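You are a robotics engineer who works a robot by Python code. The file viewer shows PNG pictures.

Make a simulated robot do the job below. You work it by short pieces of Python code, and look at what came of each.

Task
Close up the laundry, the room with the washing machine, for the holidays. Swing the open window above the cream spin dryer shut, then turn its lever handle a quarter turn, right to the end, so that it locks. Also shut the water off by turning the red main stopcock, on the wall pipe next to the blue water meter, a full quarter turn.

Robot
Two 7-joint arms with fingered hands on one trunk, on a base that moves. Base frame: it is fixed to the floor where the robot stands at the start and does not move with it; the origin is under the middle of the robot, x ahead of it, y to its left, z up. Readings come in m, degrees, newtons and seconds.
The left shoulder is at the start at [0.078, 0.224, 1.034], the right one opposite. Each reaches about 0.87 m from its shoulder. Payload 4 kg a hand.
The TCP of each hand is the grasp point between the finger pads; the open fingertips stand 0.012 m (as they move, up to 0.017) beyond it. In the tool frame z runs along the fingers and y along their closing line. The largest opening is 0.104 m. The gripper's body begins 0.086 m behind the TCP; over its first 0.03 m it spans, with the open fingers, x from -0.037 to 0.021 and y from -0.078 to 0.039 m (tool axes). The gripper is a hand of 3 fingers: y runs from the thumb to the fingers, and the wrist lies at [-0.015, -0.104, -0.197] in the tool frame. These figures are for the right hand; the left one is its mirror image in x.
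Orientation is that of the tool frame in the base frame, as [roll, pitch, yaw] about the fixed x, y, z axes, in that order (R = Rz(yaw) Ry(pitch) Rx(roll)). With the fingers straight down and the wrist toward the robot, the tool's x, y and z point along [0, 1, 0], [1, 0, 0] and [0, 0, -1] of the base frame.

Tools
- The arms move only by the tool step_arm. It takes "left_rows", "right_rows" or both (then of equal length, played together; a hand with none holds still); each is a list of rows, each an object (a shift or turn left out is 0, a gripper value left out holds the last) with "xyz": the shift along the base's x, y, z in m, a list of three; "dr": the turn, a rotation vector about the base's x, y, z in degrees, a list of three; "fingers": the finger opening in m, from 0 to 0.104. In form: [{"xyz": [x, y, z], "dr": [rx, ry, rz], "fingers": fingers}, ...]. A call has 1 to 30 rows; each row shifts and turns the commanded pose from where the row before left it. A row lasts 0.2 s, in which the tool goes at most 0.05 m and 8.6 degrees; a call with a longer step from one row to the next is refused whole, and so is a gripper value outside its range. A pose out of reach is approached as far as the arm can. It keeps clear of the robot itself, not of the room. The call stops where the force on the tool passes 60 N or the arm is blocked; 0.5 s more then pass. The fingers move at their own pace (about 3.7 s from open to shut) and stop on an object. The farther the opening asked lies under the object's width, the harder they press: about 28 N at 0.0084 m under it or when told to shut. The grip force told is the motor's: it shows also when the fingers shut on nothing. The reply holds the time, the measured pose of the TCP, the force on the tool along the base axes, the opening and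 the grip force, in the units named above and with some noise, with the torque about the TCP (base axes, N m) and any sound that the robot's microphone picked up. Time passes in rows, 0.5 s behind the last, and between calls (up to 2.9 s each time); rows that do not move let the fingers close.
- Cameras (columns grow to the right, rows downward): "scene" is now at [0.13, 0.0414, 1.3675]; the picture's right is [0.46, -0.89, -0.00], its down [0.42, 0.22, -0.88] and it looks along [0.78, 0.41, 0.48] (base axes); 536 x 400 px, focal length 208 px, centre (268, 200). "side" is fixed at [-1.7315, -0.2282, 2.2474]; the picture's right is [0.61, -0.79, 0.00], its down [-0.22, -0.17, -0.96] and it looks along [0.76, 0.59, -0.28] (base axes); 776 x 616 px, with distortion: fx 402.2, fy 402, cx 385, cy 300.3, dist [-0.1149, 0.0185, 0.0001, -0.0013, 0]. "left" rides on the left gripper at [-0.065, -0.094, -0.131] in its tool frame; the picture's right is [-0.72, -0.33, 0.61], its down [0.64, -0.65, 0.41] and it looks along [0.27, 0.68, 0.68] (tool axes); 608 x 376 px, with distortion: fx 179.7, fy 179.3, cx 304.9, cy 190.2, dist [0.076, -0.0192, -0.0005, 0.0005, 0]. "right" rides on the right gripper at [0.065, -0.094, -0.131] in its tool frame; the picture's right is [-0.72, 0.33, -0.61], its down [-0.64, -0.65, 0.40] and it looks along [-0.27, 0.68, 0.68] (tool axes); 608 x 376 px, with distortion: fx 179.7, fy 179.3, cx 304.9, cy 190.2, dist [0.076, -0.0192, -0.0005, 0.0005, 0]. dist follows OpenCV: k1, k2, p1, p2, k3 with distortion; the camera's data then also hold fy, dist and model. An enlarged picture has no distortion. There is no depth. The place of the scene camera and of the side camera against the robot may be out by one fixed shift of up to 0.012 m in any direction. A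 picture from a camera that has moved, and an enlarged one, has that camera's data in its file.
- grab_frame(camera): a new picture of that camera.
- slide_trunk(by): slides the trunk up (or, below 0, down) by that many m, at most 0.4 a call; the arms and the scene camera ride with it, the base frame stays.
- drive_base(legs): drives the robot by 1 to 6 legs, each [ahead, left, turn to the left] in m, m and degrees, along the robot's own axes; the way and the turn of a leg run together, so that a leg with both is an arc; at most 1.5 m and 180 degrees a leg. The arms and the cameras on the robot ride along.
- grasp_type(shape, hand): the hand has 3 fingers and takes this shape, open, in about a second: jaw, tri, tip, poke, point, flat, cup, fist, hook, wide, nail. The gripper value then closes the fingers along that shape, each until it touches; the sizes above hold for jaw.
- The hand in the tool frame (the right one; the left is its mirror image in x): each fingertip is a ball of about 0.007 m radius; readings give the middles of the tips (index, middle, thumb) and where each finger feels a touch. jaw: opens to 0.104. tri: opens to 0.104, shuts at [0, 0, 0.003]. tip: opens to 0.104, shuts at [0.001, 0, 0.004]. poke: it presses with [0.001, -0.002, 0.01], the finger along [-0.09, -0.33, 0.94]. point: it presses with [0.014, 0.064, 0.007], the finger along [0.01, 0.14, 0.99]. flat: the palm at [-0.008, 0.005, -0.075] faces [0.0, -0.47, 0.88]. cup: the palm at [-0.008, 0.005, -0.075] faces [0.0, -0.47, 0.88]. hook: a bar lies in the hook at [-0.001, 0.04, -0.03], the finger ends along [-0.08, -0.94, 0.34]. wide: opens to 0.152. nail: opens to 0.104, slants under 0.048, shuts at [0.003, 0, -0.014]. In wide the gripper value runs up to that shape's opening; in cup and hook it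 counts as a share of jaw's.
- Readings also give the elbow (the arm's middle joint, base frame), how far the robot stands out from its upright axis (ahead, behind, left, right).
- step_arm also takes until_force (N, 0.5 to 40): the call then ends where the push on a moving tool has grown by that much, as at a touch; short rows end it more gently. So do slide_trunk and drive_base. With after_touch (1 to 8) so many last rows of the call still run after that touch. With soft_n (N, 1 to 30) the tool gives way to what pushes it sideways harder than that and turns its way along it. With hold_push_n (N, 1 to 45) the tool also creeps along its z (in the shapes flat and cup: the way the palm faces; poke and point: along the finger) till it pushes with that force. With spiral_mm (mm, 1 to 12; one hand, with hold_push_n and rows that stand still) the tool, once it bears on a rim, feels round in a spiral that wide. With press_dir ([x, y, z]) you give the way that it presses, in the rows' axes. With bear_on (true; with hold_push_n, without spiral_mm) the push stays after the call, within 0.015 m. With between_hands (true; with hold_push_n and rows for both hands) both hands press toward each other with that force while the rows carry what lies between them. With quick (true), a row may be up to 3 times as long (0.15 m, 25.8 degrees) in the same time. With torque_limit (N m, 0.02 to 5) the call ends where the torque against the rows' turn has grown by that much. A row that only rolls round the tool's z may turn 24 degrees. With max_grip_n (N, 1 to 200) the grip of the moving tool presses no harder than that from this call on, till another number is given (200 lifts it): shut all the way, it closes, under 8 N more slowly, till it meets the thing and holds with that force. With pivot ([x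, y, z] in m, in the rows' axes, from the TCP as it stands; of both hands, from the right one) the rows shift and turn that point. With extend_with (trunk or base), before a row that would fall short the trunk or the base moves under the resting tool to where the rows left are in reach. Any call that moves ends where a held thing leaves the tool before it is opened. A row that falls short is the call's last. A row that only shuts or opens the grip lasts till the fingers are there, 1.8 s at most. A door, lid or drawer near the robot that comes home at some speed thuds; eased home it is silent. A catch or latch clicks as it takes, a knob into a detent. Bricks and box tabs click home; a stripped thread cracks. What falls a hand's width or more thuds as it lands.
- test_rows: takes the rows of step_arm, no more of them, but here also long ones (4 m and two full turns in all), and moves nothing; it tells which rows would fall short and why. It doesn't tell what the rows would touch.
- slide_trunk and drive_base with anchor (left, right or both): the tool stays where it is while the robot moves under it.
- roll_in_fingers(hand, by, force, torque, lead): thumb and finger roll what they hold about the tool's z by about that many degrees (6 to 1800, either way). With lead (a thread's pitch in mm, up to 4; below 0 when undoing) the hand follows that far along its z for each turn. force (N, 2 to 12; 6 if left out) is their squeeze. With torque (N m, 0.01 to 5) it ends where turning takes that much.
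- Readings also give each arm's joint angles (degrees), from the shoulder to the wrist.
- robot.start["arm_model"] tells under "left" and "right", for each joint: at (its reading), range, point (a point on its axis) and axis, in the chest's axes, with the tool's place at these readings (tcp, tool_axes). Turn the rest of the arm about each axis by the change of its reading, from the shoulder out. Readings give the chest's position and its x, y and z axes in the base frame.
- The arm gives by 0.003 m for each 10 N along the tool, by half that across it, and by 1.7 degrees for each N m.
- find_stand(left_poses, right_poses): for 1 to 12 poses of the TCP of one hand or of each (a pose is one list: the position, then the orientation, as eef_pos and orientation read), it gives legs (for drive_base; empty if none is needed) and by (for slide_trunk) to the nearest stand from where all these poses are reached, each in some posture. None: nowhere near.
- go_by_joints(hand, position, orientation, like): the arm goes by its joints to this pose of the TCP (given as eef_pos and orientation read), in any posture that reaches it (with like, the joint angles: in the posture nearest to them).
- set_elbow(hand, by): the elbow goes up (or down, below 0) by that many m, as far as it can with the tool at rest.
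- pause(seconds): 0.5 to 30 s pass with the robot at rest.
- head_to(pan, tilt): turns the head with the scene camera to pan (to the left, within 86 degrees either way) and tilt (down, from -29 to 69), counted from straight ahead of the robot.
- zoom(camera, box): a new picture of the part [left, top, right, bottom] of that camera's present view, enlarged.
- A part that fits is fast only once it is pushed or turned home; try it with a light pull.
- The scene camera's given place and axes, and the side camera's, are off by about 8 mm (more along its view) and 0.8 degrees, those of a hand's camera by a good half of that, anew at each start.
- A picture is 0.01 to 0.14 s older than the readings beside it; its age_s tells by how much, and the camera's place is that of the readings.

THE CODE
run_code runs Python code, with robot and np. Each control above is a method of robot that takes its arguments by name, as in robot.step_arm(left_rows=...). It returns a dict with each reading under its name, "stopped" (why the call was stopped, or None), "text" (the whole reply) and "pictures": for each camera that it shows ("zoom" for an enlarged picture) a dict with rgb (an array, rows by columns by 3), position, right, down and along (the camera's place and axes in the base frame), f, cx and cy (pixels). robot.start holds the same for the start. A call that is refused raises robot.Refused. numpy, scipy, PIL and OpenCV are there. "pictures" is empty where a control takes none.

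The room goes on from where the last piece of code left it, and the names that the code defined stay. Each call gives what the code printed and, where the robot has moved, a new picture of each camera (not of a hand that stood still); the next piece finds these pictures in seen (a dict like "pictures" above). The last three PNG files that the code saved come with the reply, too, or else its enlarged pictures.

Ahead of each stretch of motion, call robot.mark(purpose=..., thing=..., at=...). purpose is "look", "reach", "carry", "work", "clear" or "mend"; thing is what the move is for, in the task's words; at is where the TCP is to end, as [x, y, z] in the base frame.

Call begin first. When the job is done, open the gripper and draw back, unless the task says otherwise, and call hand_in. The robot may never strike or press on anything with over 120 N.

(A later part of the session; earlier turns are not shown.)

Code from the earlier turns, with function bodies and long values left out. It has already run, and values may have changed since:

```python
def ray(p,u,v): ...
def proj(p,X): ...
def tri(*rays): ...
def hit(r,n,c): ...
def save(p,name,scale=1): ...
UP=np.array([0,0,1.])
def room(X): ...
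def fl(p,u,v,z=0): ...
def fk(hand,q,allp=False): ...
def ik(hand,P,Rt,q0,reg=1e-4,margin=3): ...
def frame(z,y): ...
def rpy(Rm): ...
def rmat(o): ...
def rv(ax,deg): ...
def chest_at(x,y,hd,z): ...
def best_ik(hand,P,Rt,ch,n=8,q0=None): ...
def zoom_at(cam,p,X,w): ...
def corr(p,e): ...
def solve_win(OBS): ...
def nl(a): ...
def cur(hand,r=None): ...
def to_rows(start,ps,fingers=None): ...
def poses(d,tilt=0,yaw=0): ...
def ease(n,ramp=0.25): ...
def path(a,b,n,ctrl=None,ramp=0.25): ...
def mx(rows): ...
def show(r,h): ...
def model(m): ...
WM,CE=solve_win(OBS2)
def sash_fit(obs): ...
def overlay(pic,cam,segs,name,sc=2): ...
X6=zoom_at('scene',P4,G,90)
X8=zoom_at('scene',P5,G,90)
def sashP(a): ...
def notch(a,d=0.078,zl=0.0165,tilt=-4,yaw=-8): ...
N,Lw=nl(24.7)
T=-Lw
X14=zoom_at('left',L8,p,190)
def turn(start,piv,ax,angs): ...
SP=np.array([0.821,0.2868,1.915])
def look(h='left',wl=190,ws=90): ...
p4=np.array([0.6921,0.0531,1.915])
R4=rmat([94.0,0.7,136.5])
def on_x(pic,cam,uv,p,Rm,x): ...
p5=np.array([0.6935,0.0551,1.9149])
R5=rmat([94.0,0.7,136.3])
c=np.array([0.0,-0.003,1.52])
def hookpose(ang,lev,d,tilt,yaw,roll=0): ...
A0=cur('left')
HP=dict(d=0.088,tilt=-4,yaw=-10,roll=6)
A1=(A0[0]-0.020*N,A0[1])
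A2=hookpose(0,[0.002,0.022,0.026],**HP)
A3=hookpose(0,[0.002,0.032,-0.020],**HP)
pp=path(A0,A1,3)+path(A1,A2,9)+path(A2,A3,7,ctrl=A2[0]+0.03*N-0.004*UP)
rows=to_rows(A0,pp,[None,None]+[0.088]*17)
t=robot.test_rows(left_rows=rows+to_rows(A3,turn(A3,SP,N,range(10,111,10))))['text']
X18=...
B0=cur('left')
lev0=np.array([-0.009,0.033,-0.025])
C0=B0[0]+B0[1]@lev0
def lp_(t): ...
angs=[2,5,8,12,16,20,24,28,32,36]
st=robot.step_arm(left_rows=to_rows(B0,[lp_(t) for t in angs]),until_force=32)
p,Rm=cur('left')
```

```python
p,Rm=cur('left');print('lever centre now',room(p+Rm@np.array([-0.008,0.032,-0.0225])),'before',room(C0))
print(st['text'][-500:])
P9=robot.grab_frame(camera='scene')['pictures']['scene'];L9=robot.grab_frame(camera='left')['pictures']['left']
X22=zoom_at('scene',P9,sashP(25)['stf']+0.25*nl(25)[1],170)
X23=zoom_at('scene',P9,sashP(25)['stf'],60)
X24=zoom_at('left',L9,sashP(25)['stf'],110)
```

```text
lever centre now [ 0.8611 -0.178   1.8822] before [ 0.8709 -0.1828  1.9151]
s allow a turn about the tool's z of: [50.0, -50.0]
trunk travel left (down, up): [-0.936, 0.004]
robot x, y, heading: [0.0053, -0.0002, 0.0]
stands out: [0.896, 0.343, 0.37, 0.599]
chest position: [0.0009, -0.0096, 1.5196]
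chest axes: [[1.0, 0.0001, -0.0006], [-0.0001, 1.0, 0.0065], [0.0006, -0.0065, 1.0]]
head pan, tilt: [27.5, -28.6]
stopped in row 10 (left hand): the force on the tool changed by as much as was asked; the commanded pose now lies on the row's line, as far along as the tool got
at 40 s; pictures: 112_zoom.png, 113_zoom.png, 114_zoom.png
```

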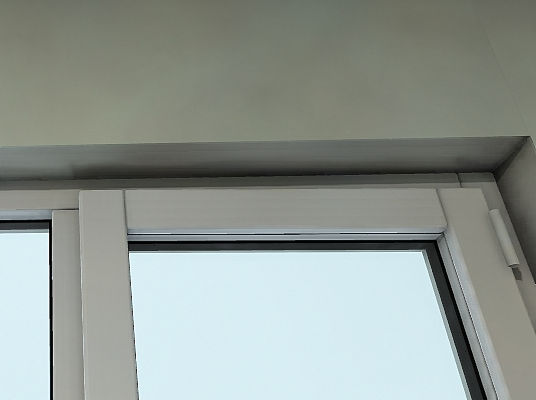

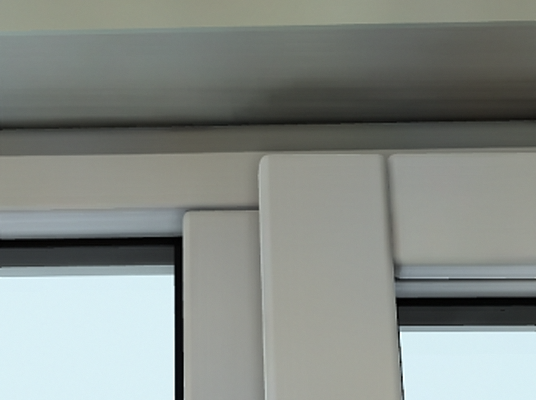

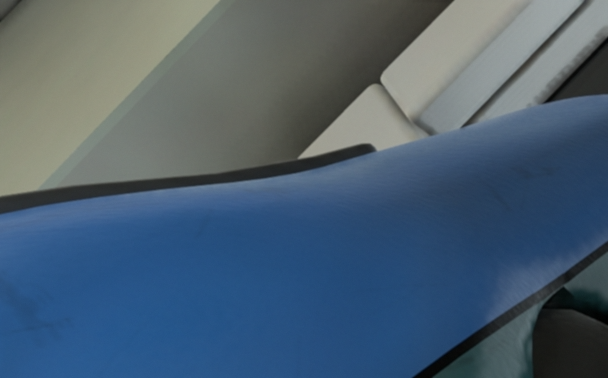

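```python
pp=[(lp_(32-6*u)[0]+0.016*u*N,lp_(32-6*u)[1]) for u in ease(6)]
robot.mark(purpose='mend',thing='window',at=[float(v) for v in cur('left')[0]+0.016*N])
st=robot.step_arm(left_rows=to_rows(lp_(32),pp)+[{'xyz':[0,0,0]}]*2)
show(st,'left')
def state():
    p,Rm=cur('left');print('force room',room(np.array(st['left_contact_force'])),'tcp',room(p))
    for t in st.get('left_touch',[]):
        if t: print(' touch',room(p+Rm@np.array(t)))
    print(' tips',[room(p+Rm@np.array(t)) for t in st['left_fingertips']])
    a,b=look(wl=220,ws=110)
    Pn=robot.grab_frame(camera='scene')['pictures']['scene']
    return a,b,zoom_at('scene',Pn,sashP(25)['stf'],60)
X25,X26,X27=state()
```

```text
stopped: None t 41.7
  eef_pos [0.8865, 0.227, 1.8539]
  orientation [97.2, -13.0, 104.1]
  contact_force [-3.5, -2.3, 4.2]
  moment [0.02, 0.0, 0.01]
  finger_gap 0.0882
  finger_force 0.0
  joint angles [111.3, 39.0, -91.7, 32.0, -12.4, -24.9, 101.5]
  elbow [0.3761, 0.2724, 1.6807]
  fingertips [[-0.0065, 0.0512, 0.0038], [0.0105, 0.0509, 0.0036], [-0.0003, -0.0517, 0.0028]]
 * left_mean force [-3.18, -2.33, 4.2]
 * left_touch [[-0.0077, 0.0362, -0.0446], None, None]
 * right_mean force [0.11, 0.44, 0.2]
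 * left joints allow a turn about the tool's z of [30.0, -20.0]
  chest [0.0003, -0.0038, 1.5197] [0.0054, -0.0003, 0.0]
force room [-4.1409 -0.627   4.2   ] tcp [ 0.9002 -0.1642  1.8539]
 touch [ 0.8581 -0.1735  1.8926]
 tips [array([ 0.907 , -0.1834,  1.9015]), array([ 0.9098, -0.167 ,  1.905 ]), array([ 0.8987, -0.1524,  1.8035])]
at 42 s; pictures: scene, right, left, side, 118_zoom.png, 119_zoom.png, 121_zoom.png
```

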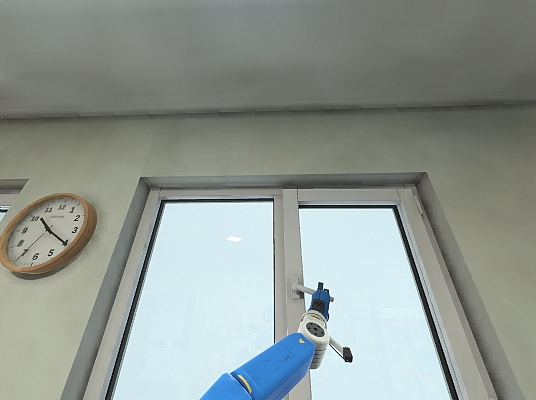

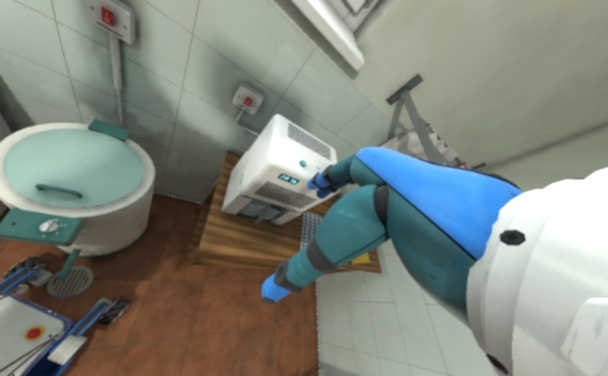

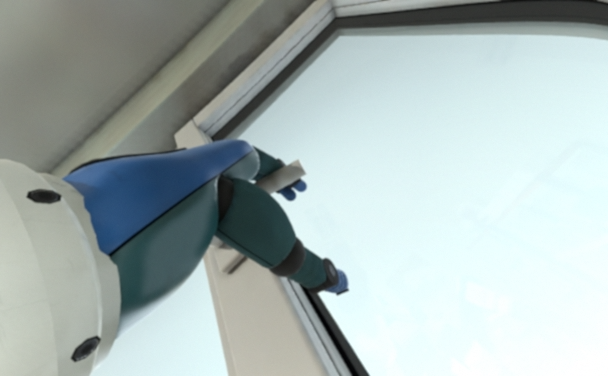

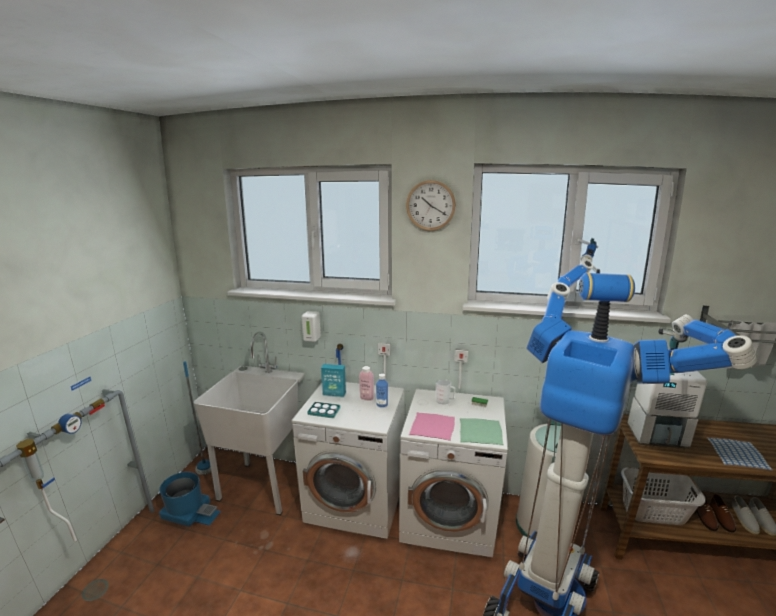

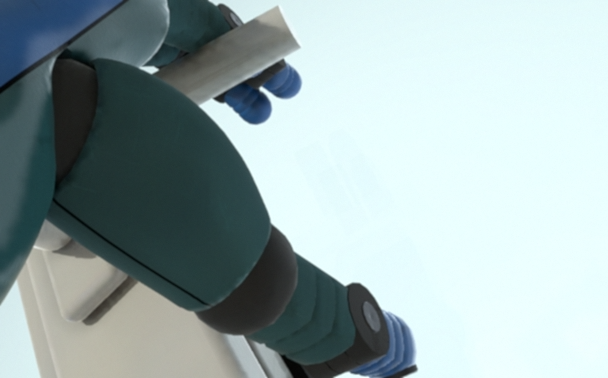

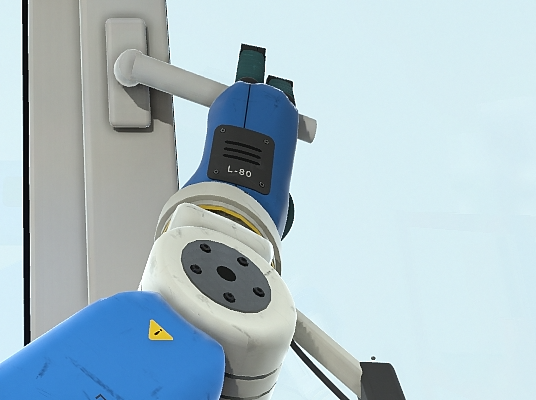

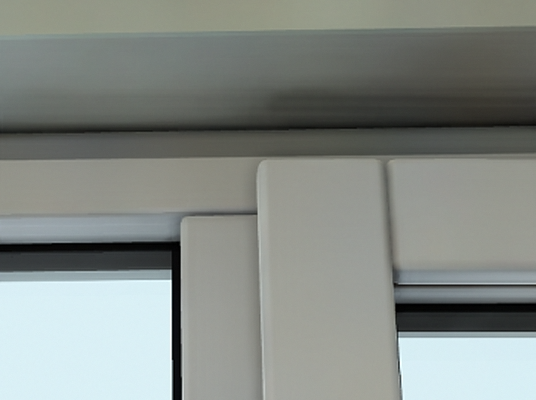

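```python
a,P,res=sash_fit([('tip','left',X18,300,46)]);print('sash before turning',a,res)
a,P,res=sash_fit([('tip','left',X14,451,129)]);print('sash pressed',a,res)
st=robot.step_arm(left_rows=[{'xyz':[float(v) for v in 0.0025*N]}]*5+[{'xyz':[0,0,0]}]*2,until_force=15)
show(st,'left')
X28,X29,X30=state()
```

```text
sash before turning 24.43310648960427 [ 2.6931 -1.6446]
sash pressed 25.134790347008913 [ 6.0792 -2.0932]
stopped: None t 43.6
  eef_pos [0.8966, 0.2291, 1.8556]
  orientation [97.3, -12.9, 104.1]
  contact_force [-5.1, -3.3, 5.4]
  moment [-0.03, 0.06, 0.04]
  finger_gap 0.0872
  finger_force 0.0
  joint angles [110.7, 27.7, -93.6, 8.7, -22.4, -13.6, 114.3]
  elbow [0.3885, 0.2133, 1.6638]
  fingertips [[-0.005, 0.049, 0.0028], [0.0105, 0.0509, 0.0036], [-0.0003, -0.0517, 0.0028]]
 * left_mean force [-3.65, -3.4, 6.14]
 * left_touch [[-0.0081, 0.033, -0.0538], None, None]
 * right_mean force [-0.08, -0.03, -0.35]
 * left joints allow a turn about the tool's z of [10.0, 0.0]
  chest [-0.0017, -0.0074, 1.5203] [0.0054, -0.0003, 0.0]
force room [-6.0124 -0.867   5.4   ] tcp [ 0.9103 -0.1665  1.8556]
 touch [ 0.8589 -0.1739  1.8924]
 tips [array([ 0.9163, -0.1836,  1.9015]), array([ 0.92  , -0.1693,  1.9067]), array([ 0.9086, -0.1548,  1.8052])]
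at 44 s; pictures: scene, left, side, 126_zoom.png, 127_zoom.png, 129_zoom.png
```

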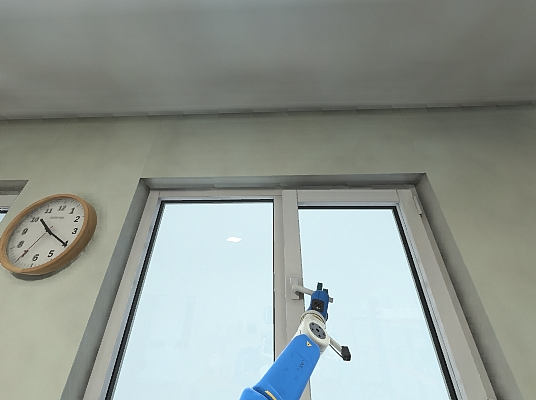

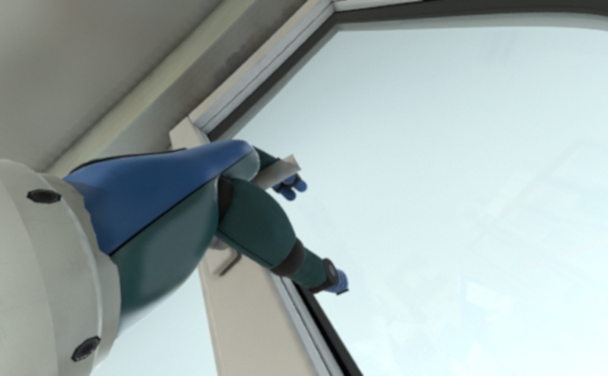

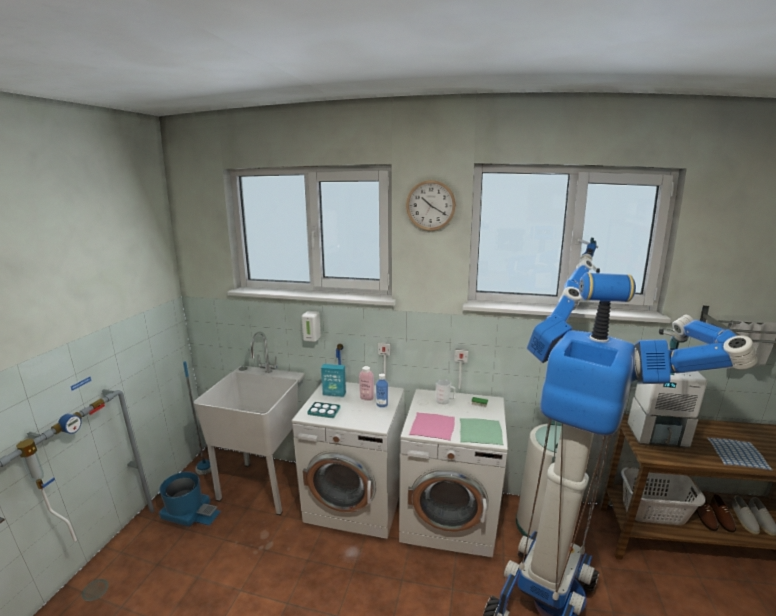

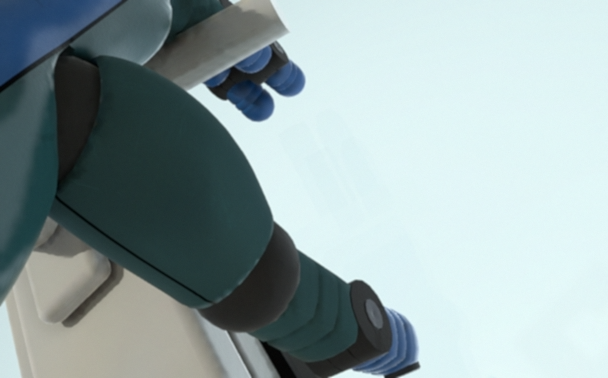

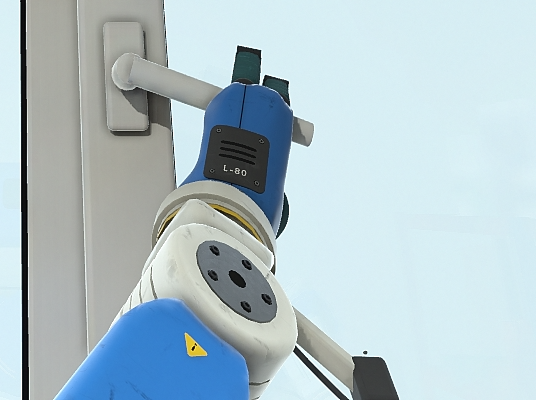

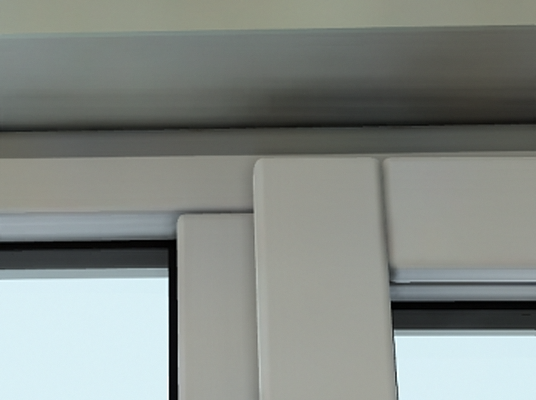

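```python
def levpose(ang,a,lev,d,tilt,yaw,roll):
    Rg=rv(N,roll)@rv(Lw,tilt)@rv(UP,yaw)@frame(N,UP)
    C=SP+rv(N,ang)@(d*Lw);C=C+(a-C@N)*N
    return C-Rg@np.array(lev),Rg
cmd=(lp_(26)[0]+0.0285*N,lp_(26)[1]);print('cmd',room(cmd[0]),'meas',room(cur('left')[0]))
D1=levpose(19,0.8615,[0,-0.003,-0.003],0.08,-6,-14,14)
lift=[levpose(19-26*u,0.8615+0.008*u,[0,-0.003-0.008*min(1,u*4),-0.003],0.08,-6,-14,14-12*u) for u in ease(10)]
pp=path(cmd,D1,11,ctrl=cmd[0]-0.042*N+0.004*UP)
rows=to_rows(cmd,pp,0.034)
q=np.array(st['left_joint angles'])
for P_,R_ in [D1]+lift[::3]:
    q,e=ik('left',P_-np.array([0.003,-0.002,1.52]),R_,q);print(room(P_),np.round(q),round(e,4))
t=robot.test_rows(left_rows=rows+to_rows(D1,lift))['text'];print(t)
if 'every row' in t:
    robot.mark(purpose='mend',thing='window lever handle',at=[float(v) for v in lift[-1][0]])
    st=robot.step_arm(left_rows=rows);show(st,'left');X31,X32,X33=state();print('err',room(cur('left')[0]-D1[0]))
```

```text
cmd [ 0.9232 -0.1592  1.8388] meas [ 0.9103 -0.1665  1.8556]
[ 0.8647 -0.1595  1.8914] [115.  27. -76.   5.   4.  -7.  72.] 0.0271
[ 0.8653 -0.1604  1.8946] [115.  26. -60.   5.  -8.  -7.  68.] 0.025
[ 0.8686 -0.164   1.9126] [115.  26. -53.   5. -21.  -9.  78.] 0.0134
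[ 0.8715 -0.1642  1.926 ] [116.  26. -52.   5. -28. -12.  87.] 0.0051
[ 0.8735 -0.163   1.9354] [115.  26. -52.   7. -29. -14.  91.] 0.0
left hand would fall short: row 21 (row 21: the arm is stretched; short by 0.004 m and 1.0 degrees; no clear posture reaches the last pose from here; it does with the base 0.1 m ahead and 0.0 to the left; with extend_with the robot looks for a place from which the rows are in reach)
left fingertips at the last pose, as now bent (base frame): [[0.87, 0.207, 1.997], [0.867, 0.224, 1.998], [0.856, 0.209, 1.896]]
at 44 s; pictures: scene, side
```

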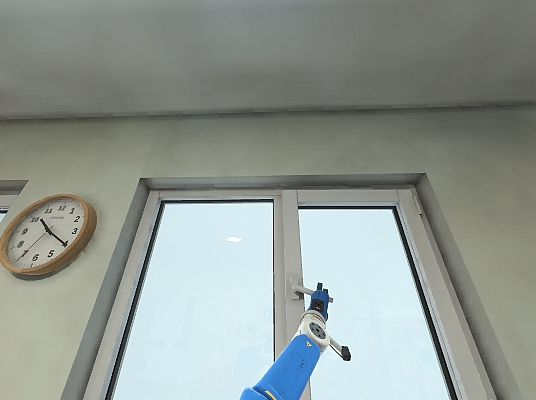

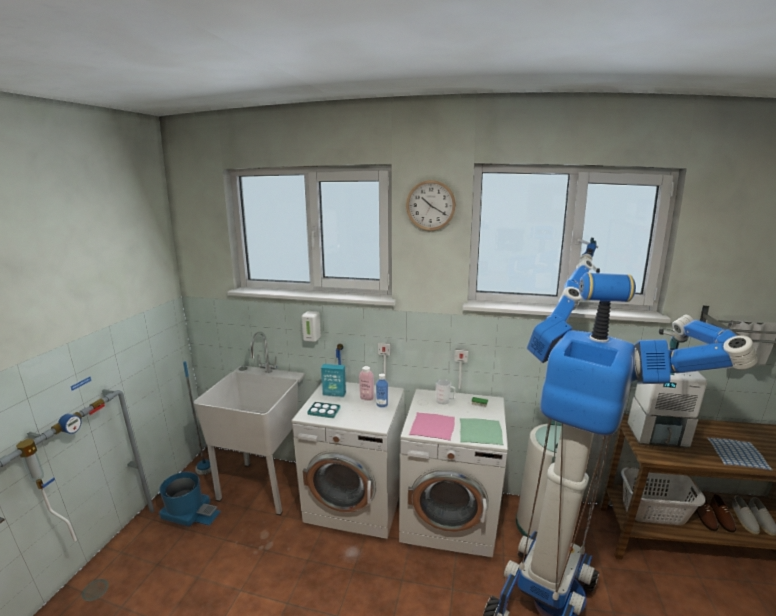

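```python
def unroom(v): return v[0]*N+v[1]*T+v[2]*UP
cmd=(unroom([0.920,-0.161,1.845]),cur('left')[1])
D1=levpose(19,0.8615,[0,-0.003,-0.003],0.078,-3,-16,15)
lift=[levpose(19-26*u,0.8615+0.006*u,[0,-0.003-0.008*min(1,u*4),-0.003],0.078,-3,-16,15-7*u) for u in ease(10)]
pp=path(cmd,D1,11,ctrl=cmd[0]-0.040*N+0.008*UP)
rows=to_rows(cmd,pp,0.034)
q=np.array([116,42,-91,38,-4,-30,95.])
for P_,R_ in [D1]+lift[::3]:
    q,e=ik('left',P_-np.array([0.003,-0.002,1.52]),R_,q);print(room(P_),np.round(q),round(e,4))
t=robot.test_rows(left_rows=rows+to_rows(D1,lift))['text'];print(t)
if 'every row' in t or 'short: row 21 (' in t:
    robot.mark(purpose='mend',thing='window lever handle',at=[float(v) for v in lift[-1][0]])
    st=robot.step_arm(left_rows=rows);show(st,'left');X31,X32,X33=state();print('err',room(cur('left')[0]-D1[0]))
```

```text
[ 0.8645 -0.1578  1.8921] [115.  48. -90.  46.  -7. -24.  97.] 0.0
[ 0.8649 -0.1587  1.8953] [115.  48. -90.  44.  -7. -23.  97.] 0.0
[ 0.8672 -0.1626  1.913 ] [116.  44. -89.  37.  -7. -21.  98.] 0.0
[ 0.8694 -0.1632  1.926 ] [116.  40. -88.  30.  -8. -19.  99.] 0.0
[ 0.871  -0.1623  1.9351] [116.  37. -87.  24.  -9. -17. 101.] 0.0
every row is in reach
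left fingertips at the last pose, as now bent (base frame): [[0.869, 0.203, 1.989], [0.866, 0.219, 1.992], [0.856, 0.219, 1.889]]
stopped: None t 46.8
  eef_pos [0.8516, 0.2142, 1.898]
  orientation [96.7, -13.8, 98.5]
  contact_force [0.4, -0.1, 0.2]
  moment [-0.03, 0.02, 0.01]
  finger_gap 0.0335
  finger_force 0.0
  joint angles [114.9, 47.9, -88.2, 45.7, -6.3, -24.0, 93.5]
  elbow [0.3514, 0.3091, 1.708]
  fingertips [[-0.0067, 0.0241, 0.0037], [0.0107, 0.0244, 0.0046], [0.0008, -0.0248, 0.0033]]
 * left joints allow a turn about the tool's z of [40.0, -50.0]
  chest [0.0031, -0.0016, 1.5208] [0.0054, -0.0003, 0.0]
force room [ 0.3216 -0.258   0.2   ] tcp [ 0.8632 -0.1613  1.898 ]
 tips [array([ 0.866 , -0.1747,  1.9192]), array([ 0.8716, -0.1588,  1.9236]), array([ 0.8654, -0.1549,  1.8739])]
err [-0.0013 -0.0035  0.0059]
at 47 s; pictures: scene, right, left, side, 137_zoom.png, 138_zoom.png, 140_zoom.png
```

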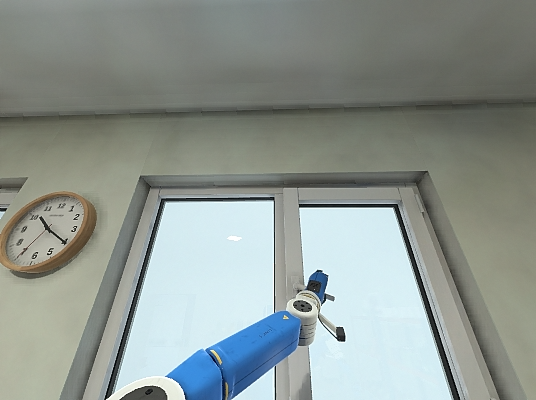

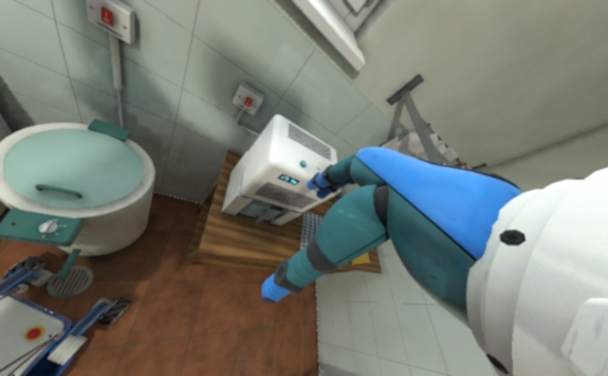

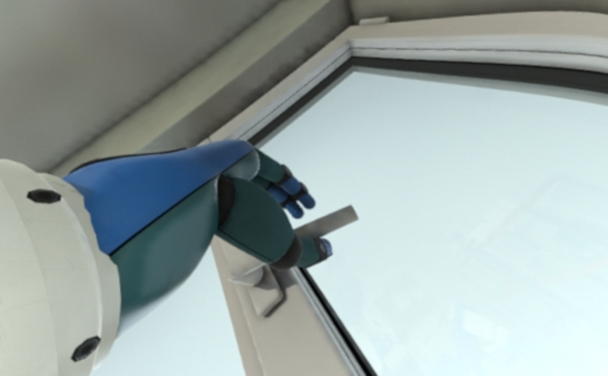

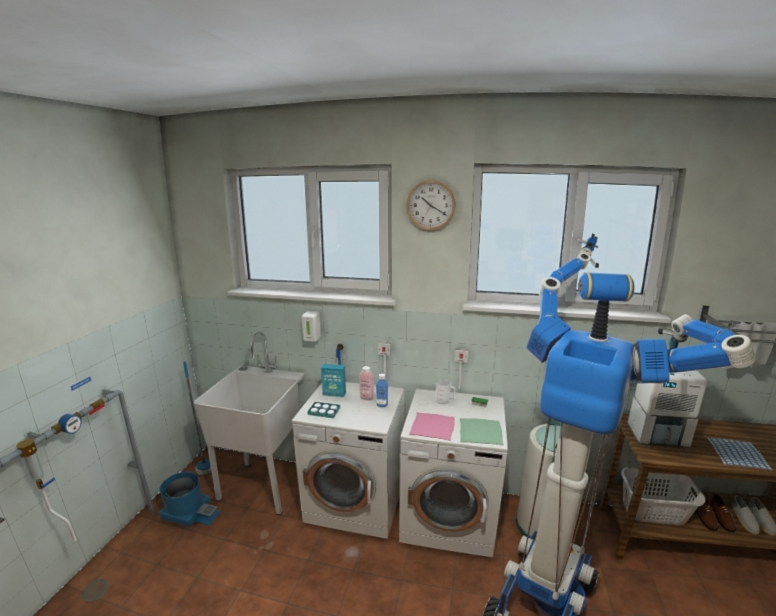

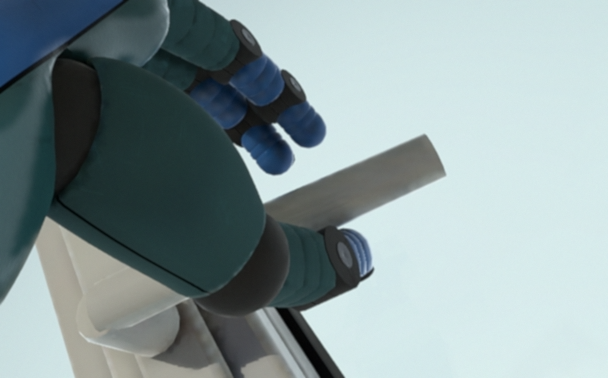

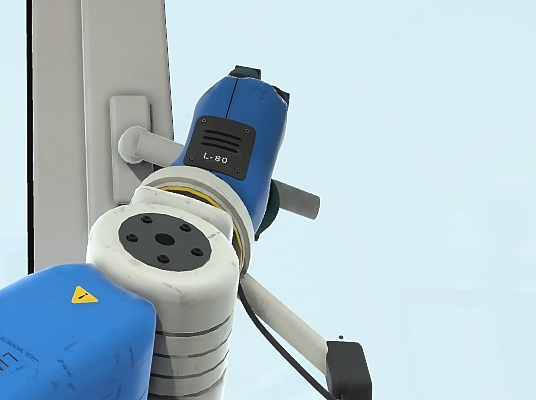

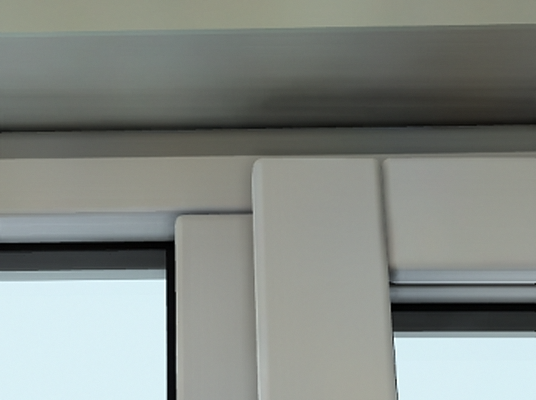

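```python
c0=cur('left')
lift=[levpose(19-26*u,0.8615+0.003*min(1,u*6)+0.004*u,[0,-0.0095,-0.003],0.078,-3,-16,15-7*u) for u in ease(10)]
st=robot.step_arm(left_rows=to_rows(c0,lift),until_force=28);show(st,'left');X34,X35,X36=state();print('err',room(cur('left')[0]-lift[-1][0]))
```

```text
stopped: stopped in row 10 (left hand): the force on the tool changed by as much as was asked; the commanded pose now lies on the row's line, as far along as the tool got t 49.5
  eef_pos [0.8718, 0.2261, 1.9094]
  orientation [95.9, -7.7, 98.5]
  contact_force [-4.3, 4.5, -26.5]
  moment [0.1, -0.24, -0.06]
  finger_gap 0.0363
  finger_force 0.0
  joint angles [114.0, 41.3, -83.2, 33.0, -10.4, -20.7, 97.9]
  elbow [0.3672, 0.276, 1.6992]
  fingertips [[-0.0067, 0.0241, 0.0037], [0.0107, 0.0244, 0.0046], [0.0016, -0.0269, 0.0028]]
 * left_touch [None, None, [-0.001, -0.0285, -0.0105]]
 * left joints allow a turn about the tool's z of [20.0, -20.0]
 * stopped in row 10 (left hand) the force on the tool changed by as much as was asked; the commanded pose now lies on the row's line, as far along as the tool got
  chest [0.0099, 0.0057, 1.5193] [0.0055, -0.0003, 0.0]
force room [ -2.0262   5.8851 -26.5   ] tcp [ 0.8865 -0.1589  1.9094]
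 touch [ 0.8744 -0.1526  1.8822]
 tips [array([ 0.8897, -0.17  ,  1.9319]), array([ 0.8954, -0.1537,  1.9344]), array([ 0.888 , -0.1539,  1.8828])]
err [ 0.0146  0.0032 -0.0242]
at 49 s; pictures: scene, right, left, side, 145_zoom.png, 146_zoom.png, 148_zoom.png
```

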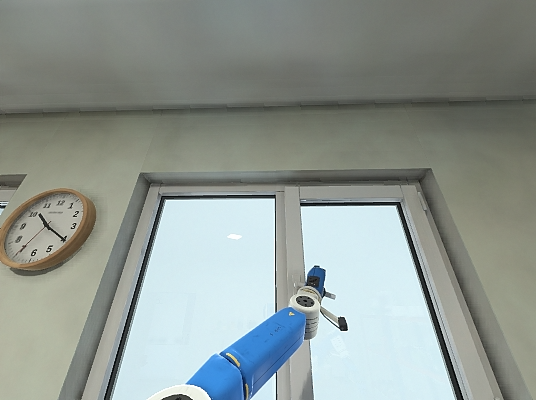

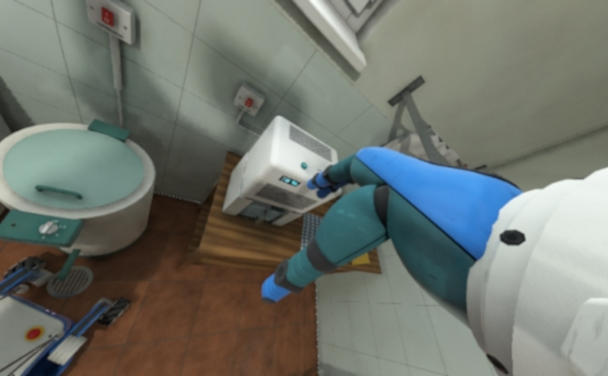

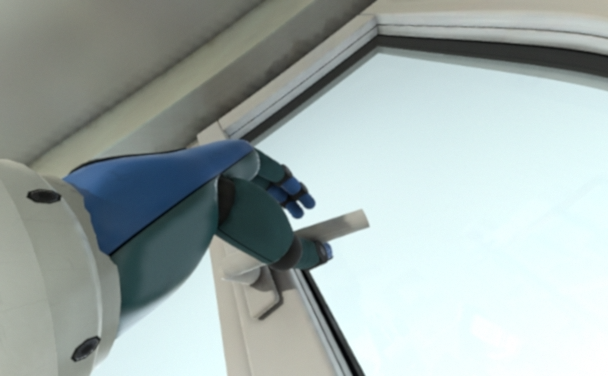

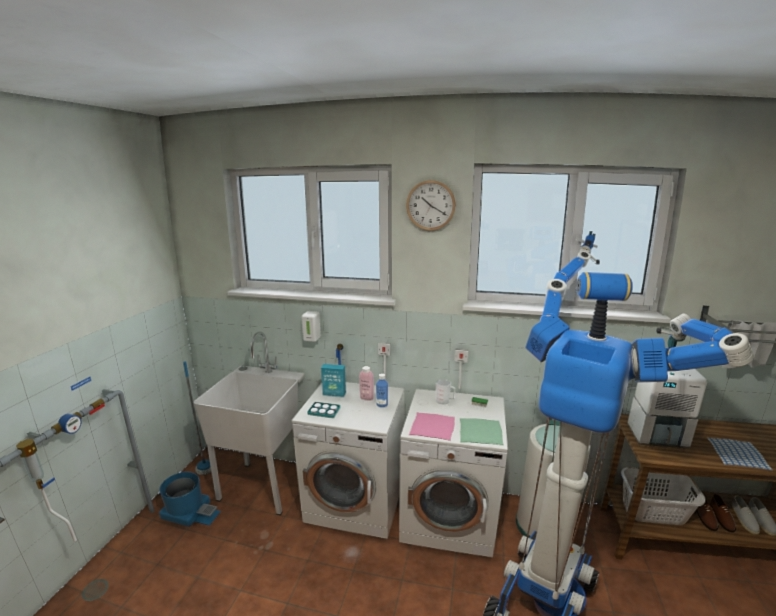

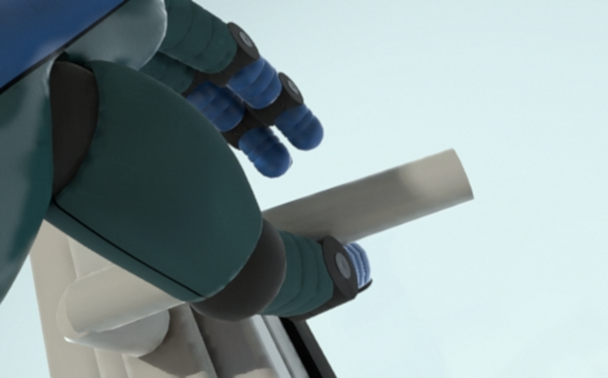

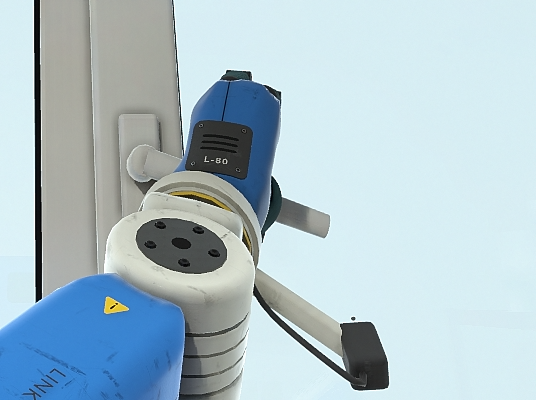

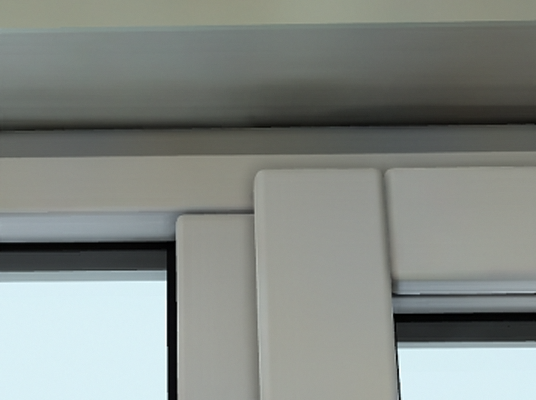

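```python
c0=cur('left')
cmd=(lift[-2][0],c0[1])
U1=(c0[0]+0.001*N-0.003*UP,c0[1])
lev1=np.array([-0.009,0.034,-0.019])
U2=levpose(19,0.8725,lev1-[0,0.005,0],0.103,-3,-12,13)
pp=path(cmd,U1,5)+path(U1,U2,11)
rows=to_rows(cmd,pp,[None]*4+[0.09]*12)
print(room(cmd[0]),room(U1[0]),room(U2[0]))
t=robot.test_rows(left_rows=rows)['text'];print(t)
if 'every row' in t:
    robot.mark(purpose='reach',thing='window lever handle',at=[float(v) for v in U2[0]])
    st=robot.step_arm(left_rows=rows);show(st,'left');X37,X38,X39=state();print('err',room(cur('left')[0]-U2[0]))
```

```text
[ 0.8717 -0.1623  1.9319] [ 0.8875 -0.1589  1.9064] [ 0.8914 -0.1684  1.8533]
every row is in reach
left fingertips at the last pose, as now bent (base frame): [[0.89, 0.212, 1.865], [0.887, 0.228, 1.869], [0.881, 0.227, 1.817]]
stopped: None t 53.4
  eef_pos [0.8804, 0.2178, 1.8458]
  orientation [95.6, -11.8, 102.3]
  contact_force [-0.4, -0.5, 6.0]
  moment [-0.04, 0.06, 0.0]
  finger_gap 0.0911
  finger_force 0.1
  joint angles [107.9, 43.0, -83.4, 41.2, -18.7, -28.8, 101.3]
  elbow [0.3744, 0.2959, 1.6701]
  fingertips [[-0.0061, 0.0554, 0.0029], [0.0114, 0.0522, 0.0043], [-0.0001, -0.0527, 0.0027]]
 * left_touch [[-0.0071, 0.0447, -0.0218], None, None]
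 * left joints allow a turn about the tool's z of [50.0, -40.0]
  chest [0.0031, -0.0023, 1.519] [0.0054, -0.0003, 0.0]
force room [-0.5723 -0.2871  6.    ] tcp [ 0.8909 -0.17    1.8458]
 touch [ 0.8704 -0.1824  1.89  ]
 tips [array([ 0.8953, -0.1886,  1.8982]), array([ 0.9002, -0.1714,  1.8986]), array([ 0.8908, -0.1591,  1.7942])]
err [-0.0005 -0.0016 -0.0075]
at 53 s; pictures: scene, right, left, side, 154_zoom.png, 155_zoom.png, 157_zoom.png
```

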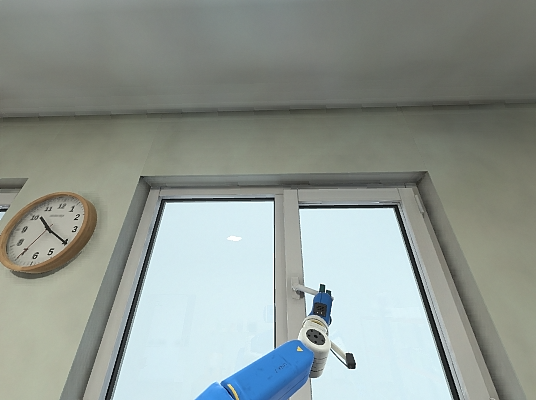

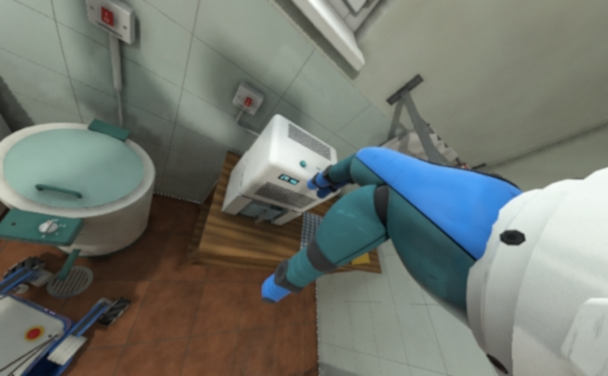

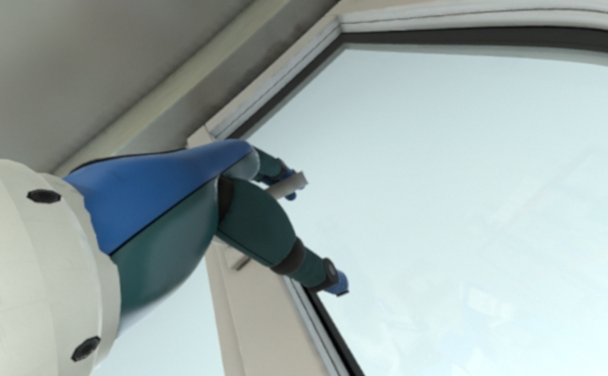

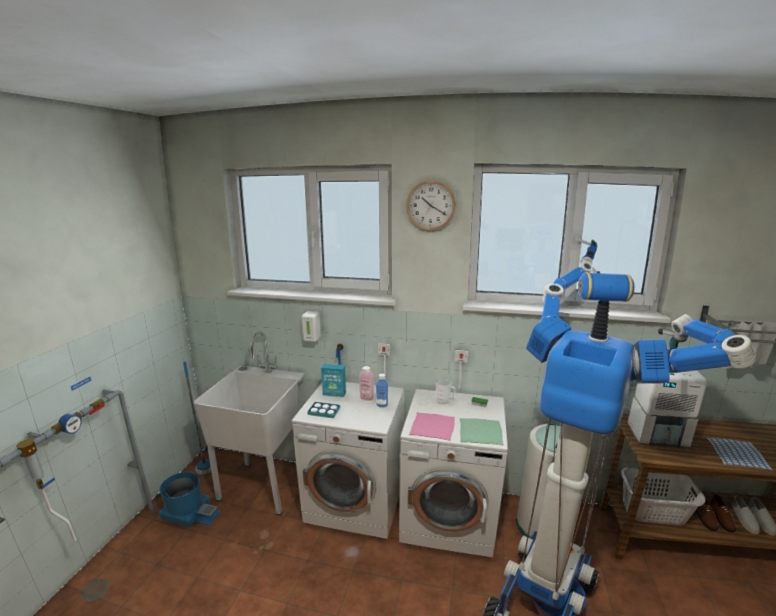

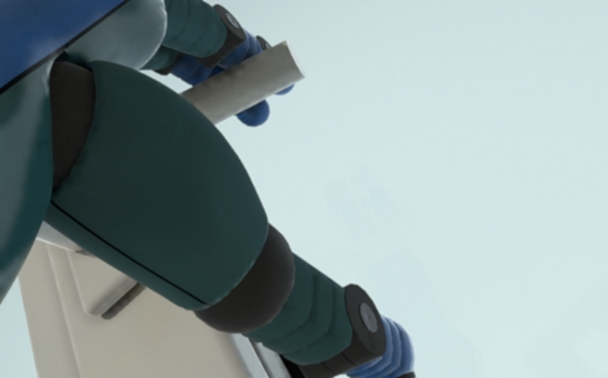

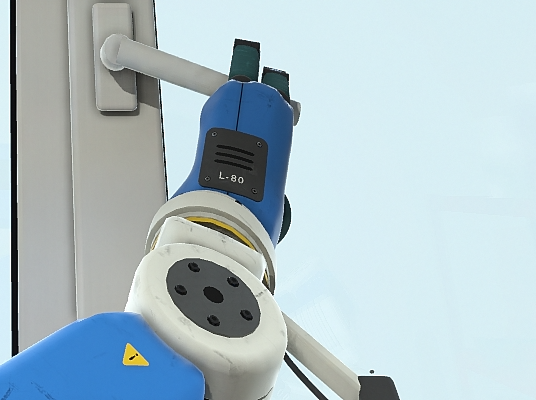

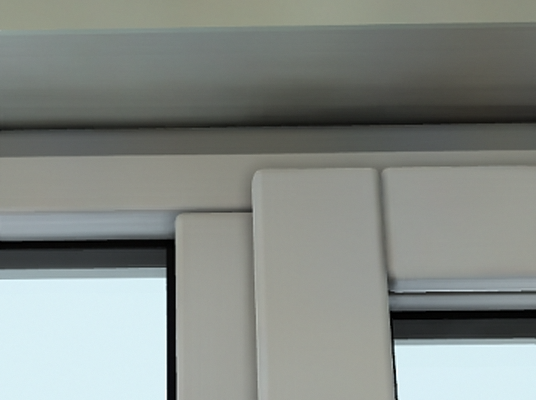

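```python
Cm=np.array([[0.97,0.3,-0.46],[0.3,0.8,0],[-0.46,0,0.55]])*1e-3
B1=cur('left');lev2=np.array([-0.007,0.036,-0.021]);C1=B1[0]+B1[1]@lev2
F0=room(np.array(st['left_contact_force']));print(room(C1))
def cm_(t,F,slide):
    Rm=rv(N,(t-19)*0.85)@B1[1]
    pa=SP+rv(N,t-19)@(C1-SP)-Rm@lev2+slide*N
    return pa-unroom(Cm@(np.array(F)-F0)),Rm
def Ft(t,f,fa): return np.array([fa,-f*np.sin(np.radians(t)),f*np.cos(np.radians(t))])
pp=[cm_(19,F0+u*(Ft(19,28,-4)-F0),0.001) for u in (0.15,0.35,0.57,0.79,1)]+[cm_(t,Ft(t,28,-4),0.001+0.002*(t-19)/31) for t in np.linspace(21.5,50,12)]
rows=to_rows(B1,pp)
t=robot.test_rows(left_rows=rows)['text'];print(t)
if 'every row' in t:
    robot.mark(purpose='work',thing='window lever handle',at=[float(v) for v in cm_(90,F0,0)[0]])
    st=robot.step_arm(left_rows=rows,until_force=38);show(st,'left');X40,X41,X42=state();print('err',room(cur('left')[0]-pp[-1][0]))
```

```text
[ 0.8707 -0.1805  1.8814]
every row is in reach
left fingertips at the last pose, as now bent (base frame): [[0.892, 0.252, 1.836], [0.89, 0.267, 1.844], [0.858, 0.317, 1.756]]
stopped: None t 57.5
  eef_pos [0.8645, 0.2605, 1.8105]
  orientation [101.6, -38.1, 98.9]
  contact_force [-2.6, -18.5, 13.8]
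  moment [0.08, 0.07, 0.1]
  finger_gap 0.0904
  finger_force 0.1
  joint angles [110.4, 56.0, -94.6, 50.3, -17.3, -11.5, 88.9]
  elbow [0.3432, 0.3617, 1.6855]
  fingertips [[-0.0068, 0.0506, 0.0039], [0.0114, 0.0522, 0.0043], [-0.0001, -0.0527, 0.0027]]
 * left_touch [[-0.0071, 0.0441, -0.0225], None, None]
 * left joints allow a turn about the tool's z of [40.0, -90.0]
  chest [-0.0029, -0.0182, 1.5199] [0.0054, -0.0004, 0.0]
force room [-10.0927 -15.7209  13.8   ] tcp [ 0.8943 -0.1246  1.8105]
 touch [ 0.872  -0.1547  1.8437]
 tips [array([ 0.8981, -0.1625,  1.8447]), array([ 0.9024, -0.1498,  1.8571]), array([ 0.8954, -0.0915,  1.7694])]
err [-0.0148 -0.0185  0.0102]
at 57 s; pictures: scene, right, left, side, 163_zoom.png, 164_zoom.png, 166_zoom.png
```

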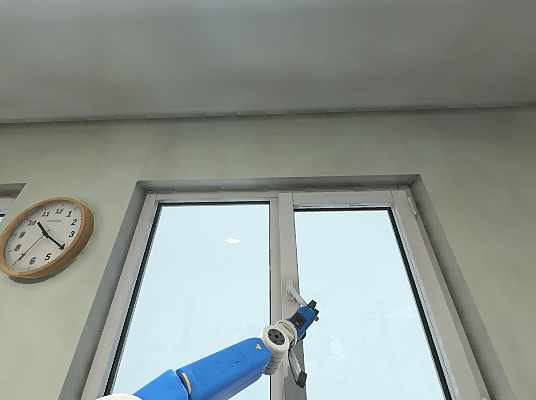

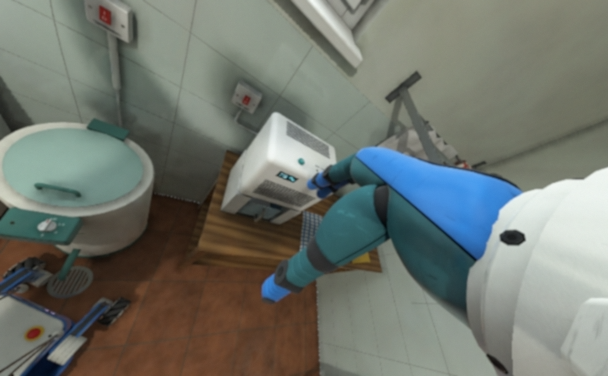

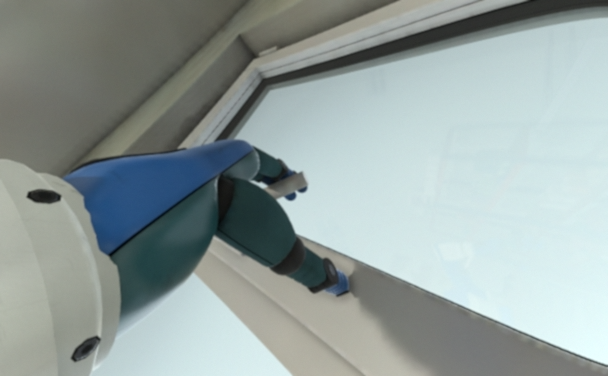

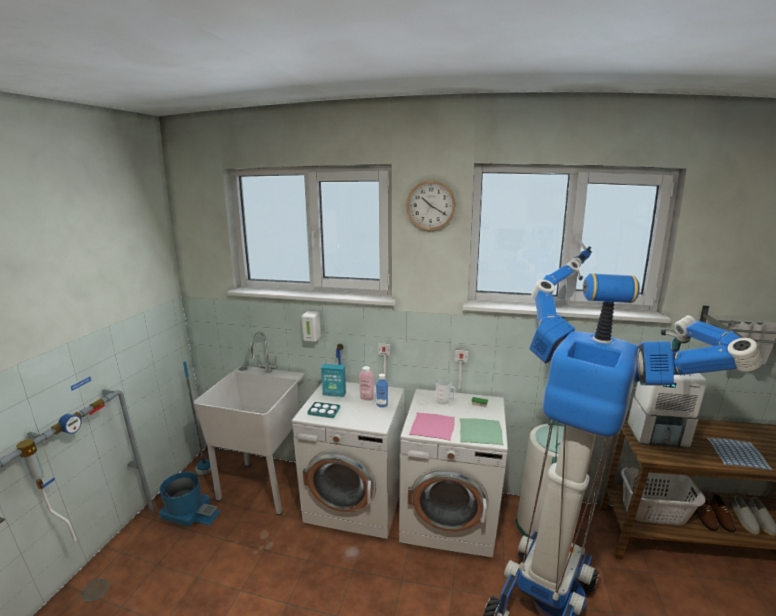

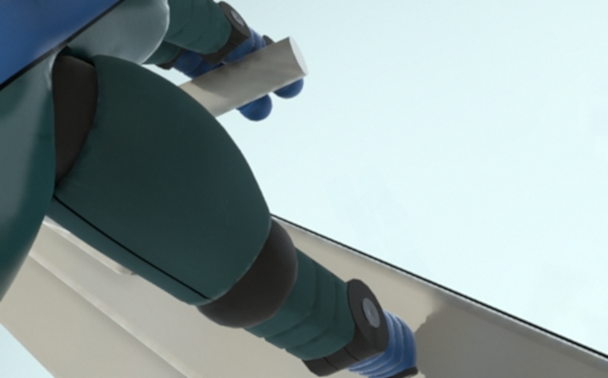

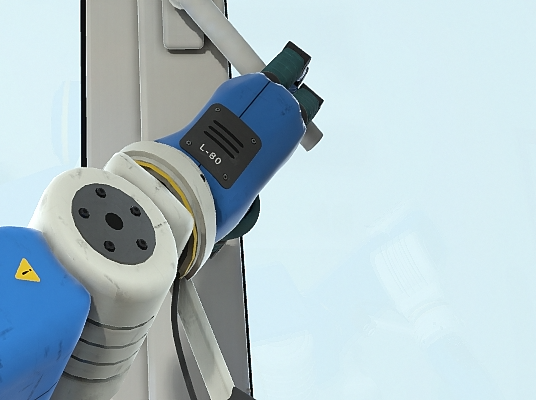

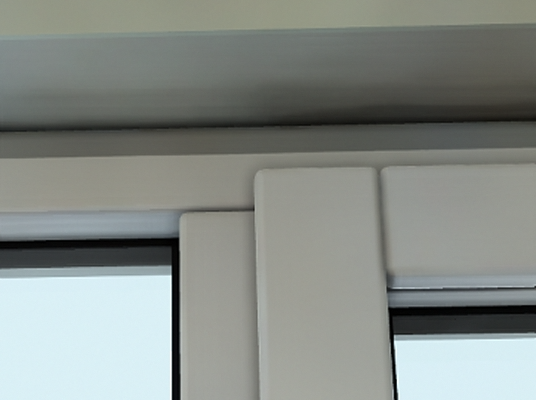

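```python
Cm=np.array([[0.97,0.13,-0.46],[0.13,1.12,-0.1],[-0.46,-0.1,0.55]])*1e-3
B2=cur('left');C2=B2[0]+B2[1]@lev2;v=room(C2)-room(SP);th2=np.degrees(np.arctan2(-v[2],-v[1]));print(th2,np.hypot(v[1],v[2]))
F0=room(np.array(st['left_contact_force']))
def cm2(t,F):
    Rm=rv(N,(t-th2)*0.85)@B2[1]
    pa=SP+rv(N,t-th2)@(C2-SP)-Rm@lev2
    return pa-unroom(Cm@(np.array(F)-F0)),Rm
pp=[cm2(t,Ft(t,22.5,np.interp(t,[th2,70],[-10,-6]))) for t in np.linspace(th2+2.5,90,16)]+[cm2(90,Ft(90,f,-6)) for f in (26,29,32)]
rows=to_rows(B2,pp)
t=robot.test_rows(left_rows=rows)['text'];print(t)
if 'every row' in t:
    st=robot.step_arm(left_rows=rows,until_force=32);show(st,'left');X43,X44,X45=state();print('err',room(cur('left')[0]-pp[-1][0]))
    p,Rm=cur('left');v=room(p+Rm@lev2)-room(SP);print('angle',np.degrees(np.arctan2(-v[2],-v[1])),np.hypot(v[1],v[2]))
    X46=zoom_at('scene',robot.grab_frame(camera='scene')['pictures']['scene'],SP-0.05*UP,90)
```

```text
49.16711275221522 0.10275341538878632
every row is in reach
left fingertips at the last pose, as now bent (base frame): [[0.85, 0.326, 1.807], [0.852, 0.33, 1.824], [0.804, 0.415, 1.785]]
stopped: stopped in row 19 (left hand): the arm was blocked (hand on something outside); the commanded pose is now the measured one t 62.5
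  eef_pos [0.8299, 0.3298, 1.8019]
  orientation [129.2, -69.8, 75.7]
  contact_force [6.3, -19.7, 4.7]
  moment [0.01, 0.11, 0.33]
  finger_gap 0.0905
  finger_force 0.1
  joint angles [127.3, 61.2, -122.6, 49.7, -18.3, 14.9, 80.2]
  elbow [0.2939, 0.3709, 1.7437]
  fingertips [[-0.0045, 0.0488, 0.0039], [0.0114, 0.0522, 0.0043], [-0.0001, -0.0527, 0.0027]]
 * left_touch [[-0.0061, 0.0433, -0.0213], None, None]
 * left joints allow a turn about the tool's z of [30.0, -140.0]
 * heard thud
 * stops so far 1
 * stopped in row 19 (left hand) the arm was blocked (hand on something outside); the commanded pose is now the measured one
  chest [0.0052, -0.0149, 1.5198] [0.0054, 0.0001, 0.0]
force room [ -2.5084 -20.5302   4.7   ] tcp [ 0.8918 -0.0472  1.8019]
 touch [ 0.8711 -0.0899  1.8124]
 tips [array([ 0.8962, -0.0955,  1.8099]), array([ 0.9002, -0.0945,  1.8256]), array([0.8926, 0.0035, 1.7871])]
err [ 0.0057 -0.0169 -0.0105]
angle 89.65405176548197 0.10545523354243602
at 62 s; pictures: scene, right, left, side, 173_zoom.png, 175_zoom.png, 177_zoom.png
```

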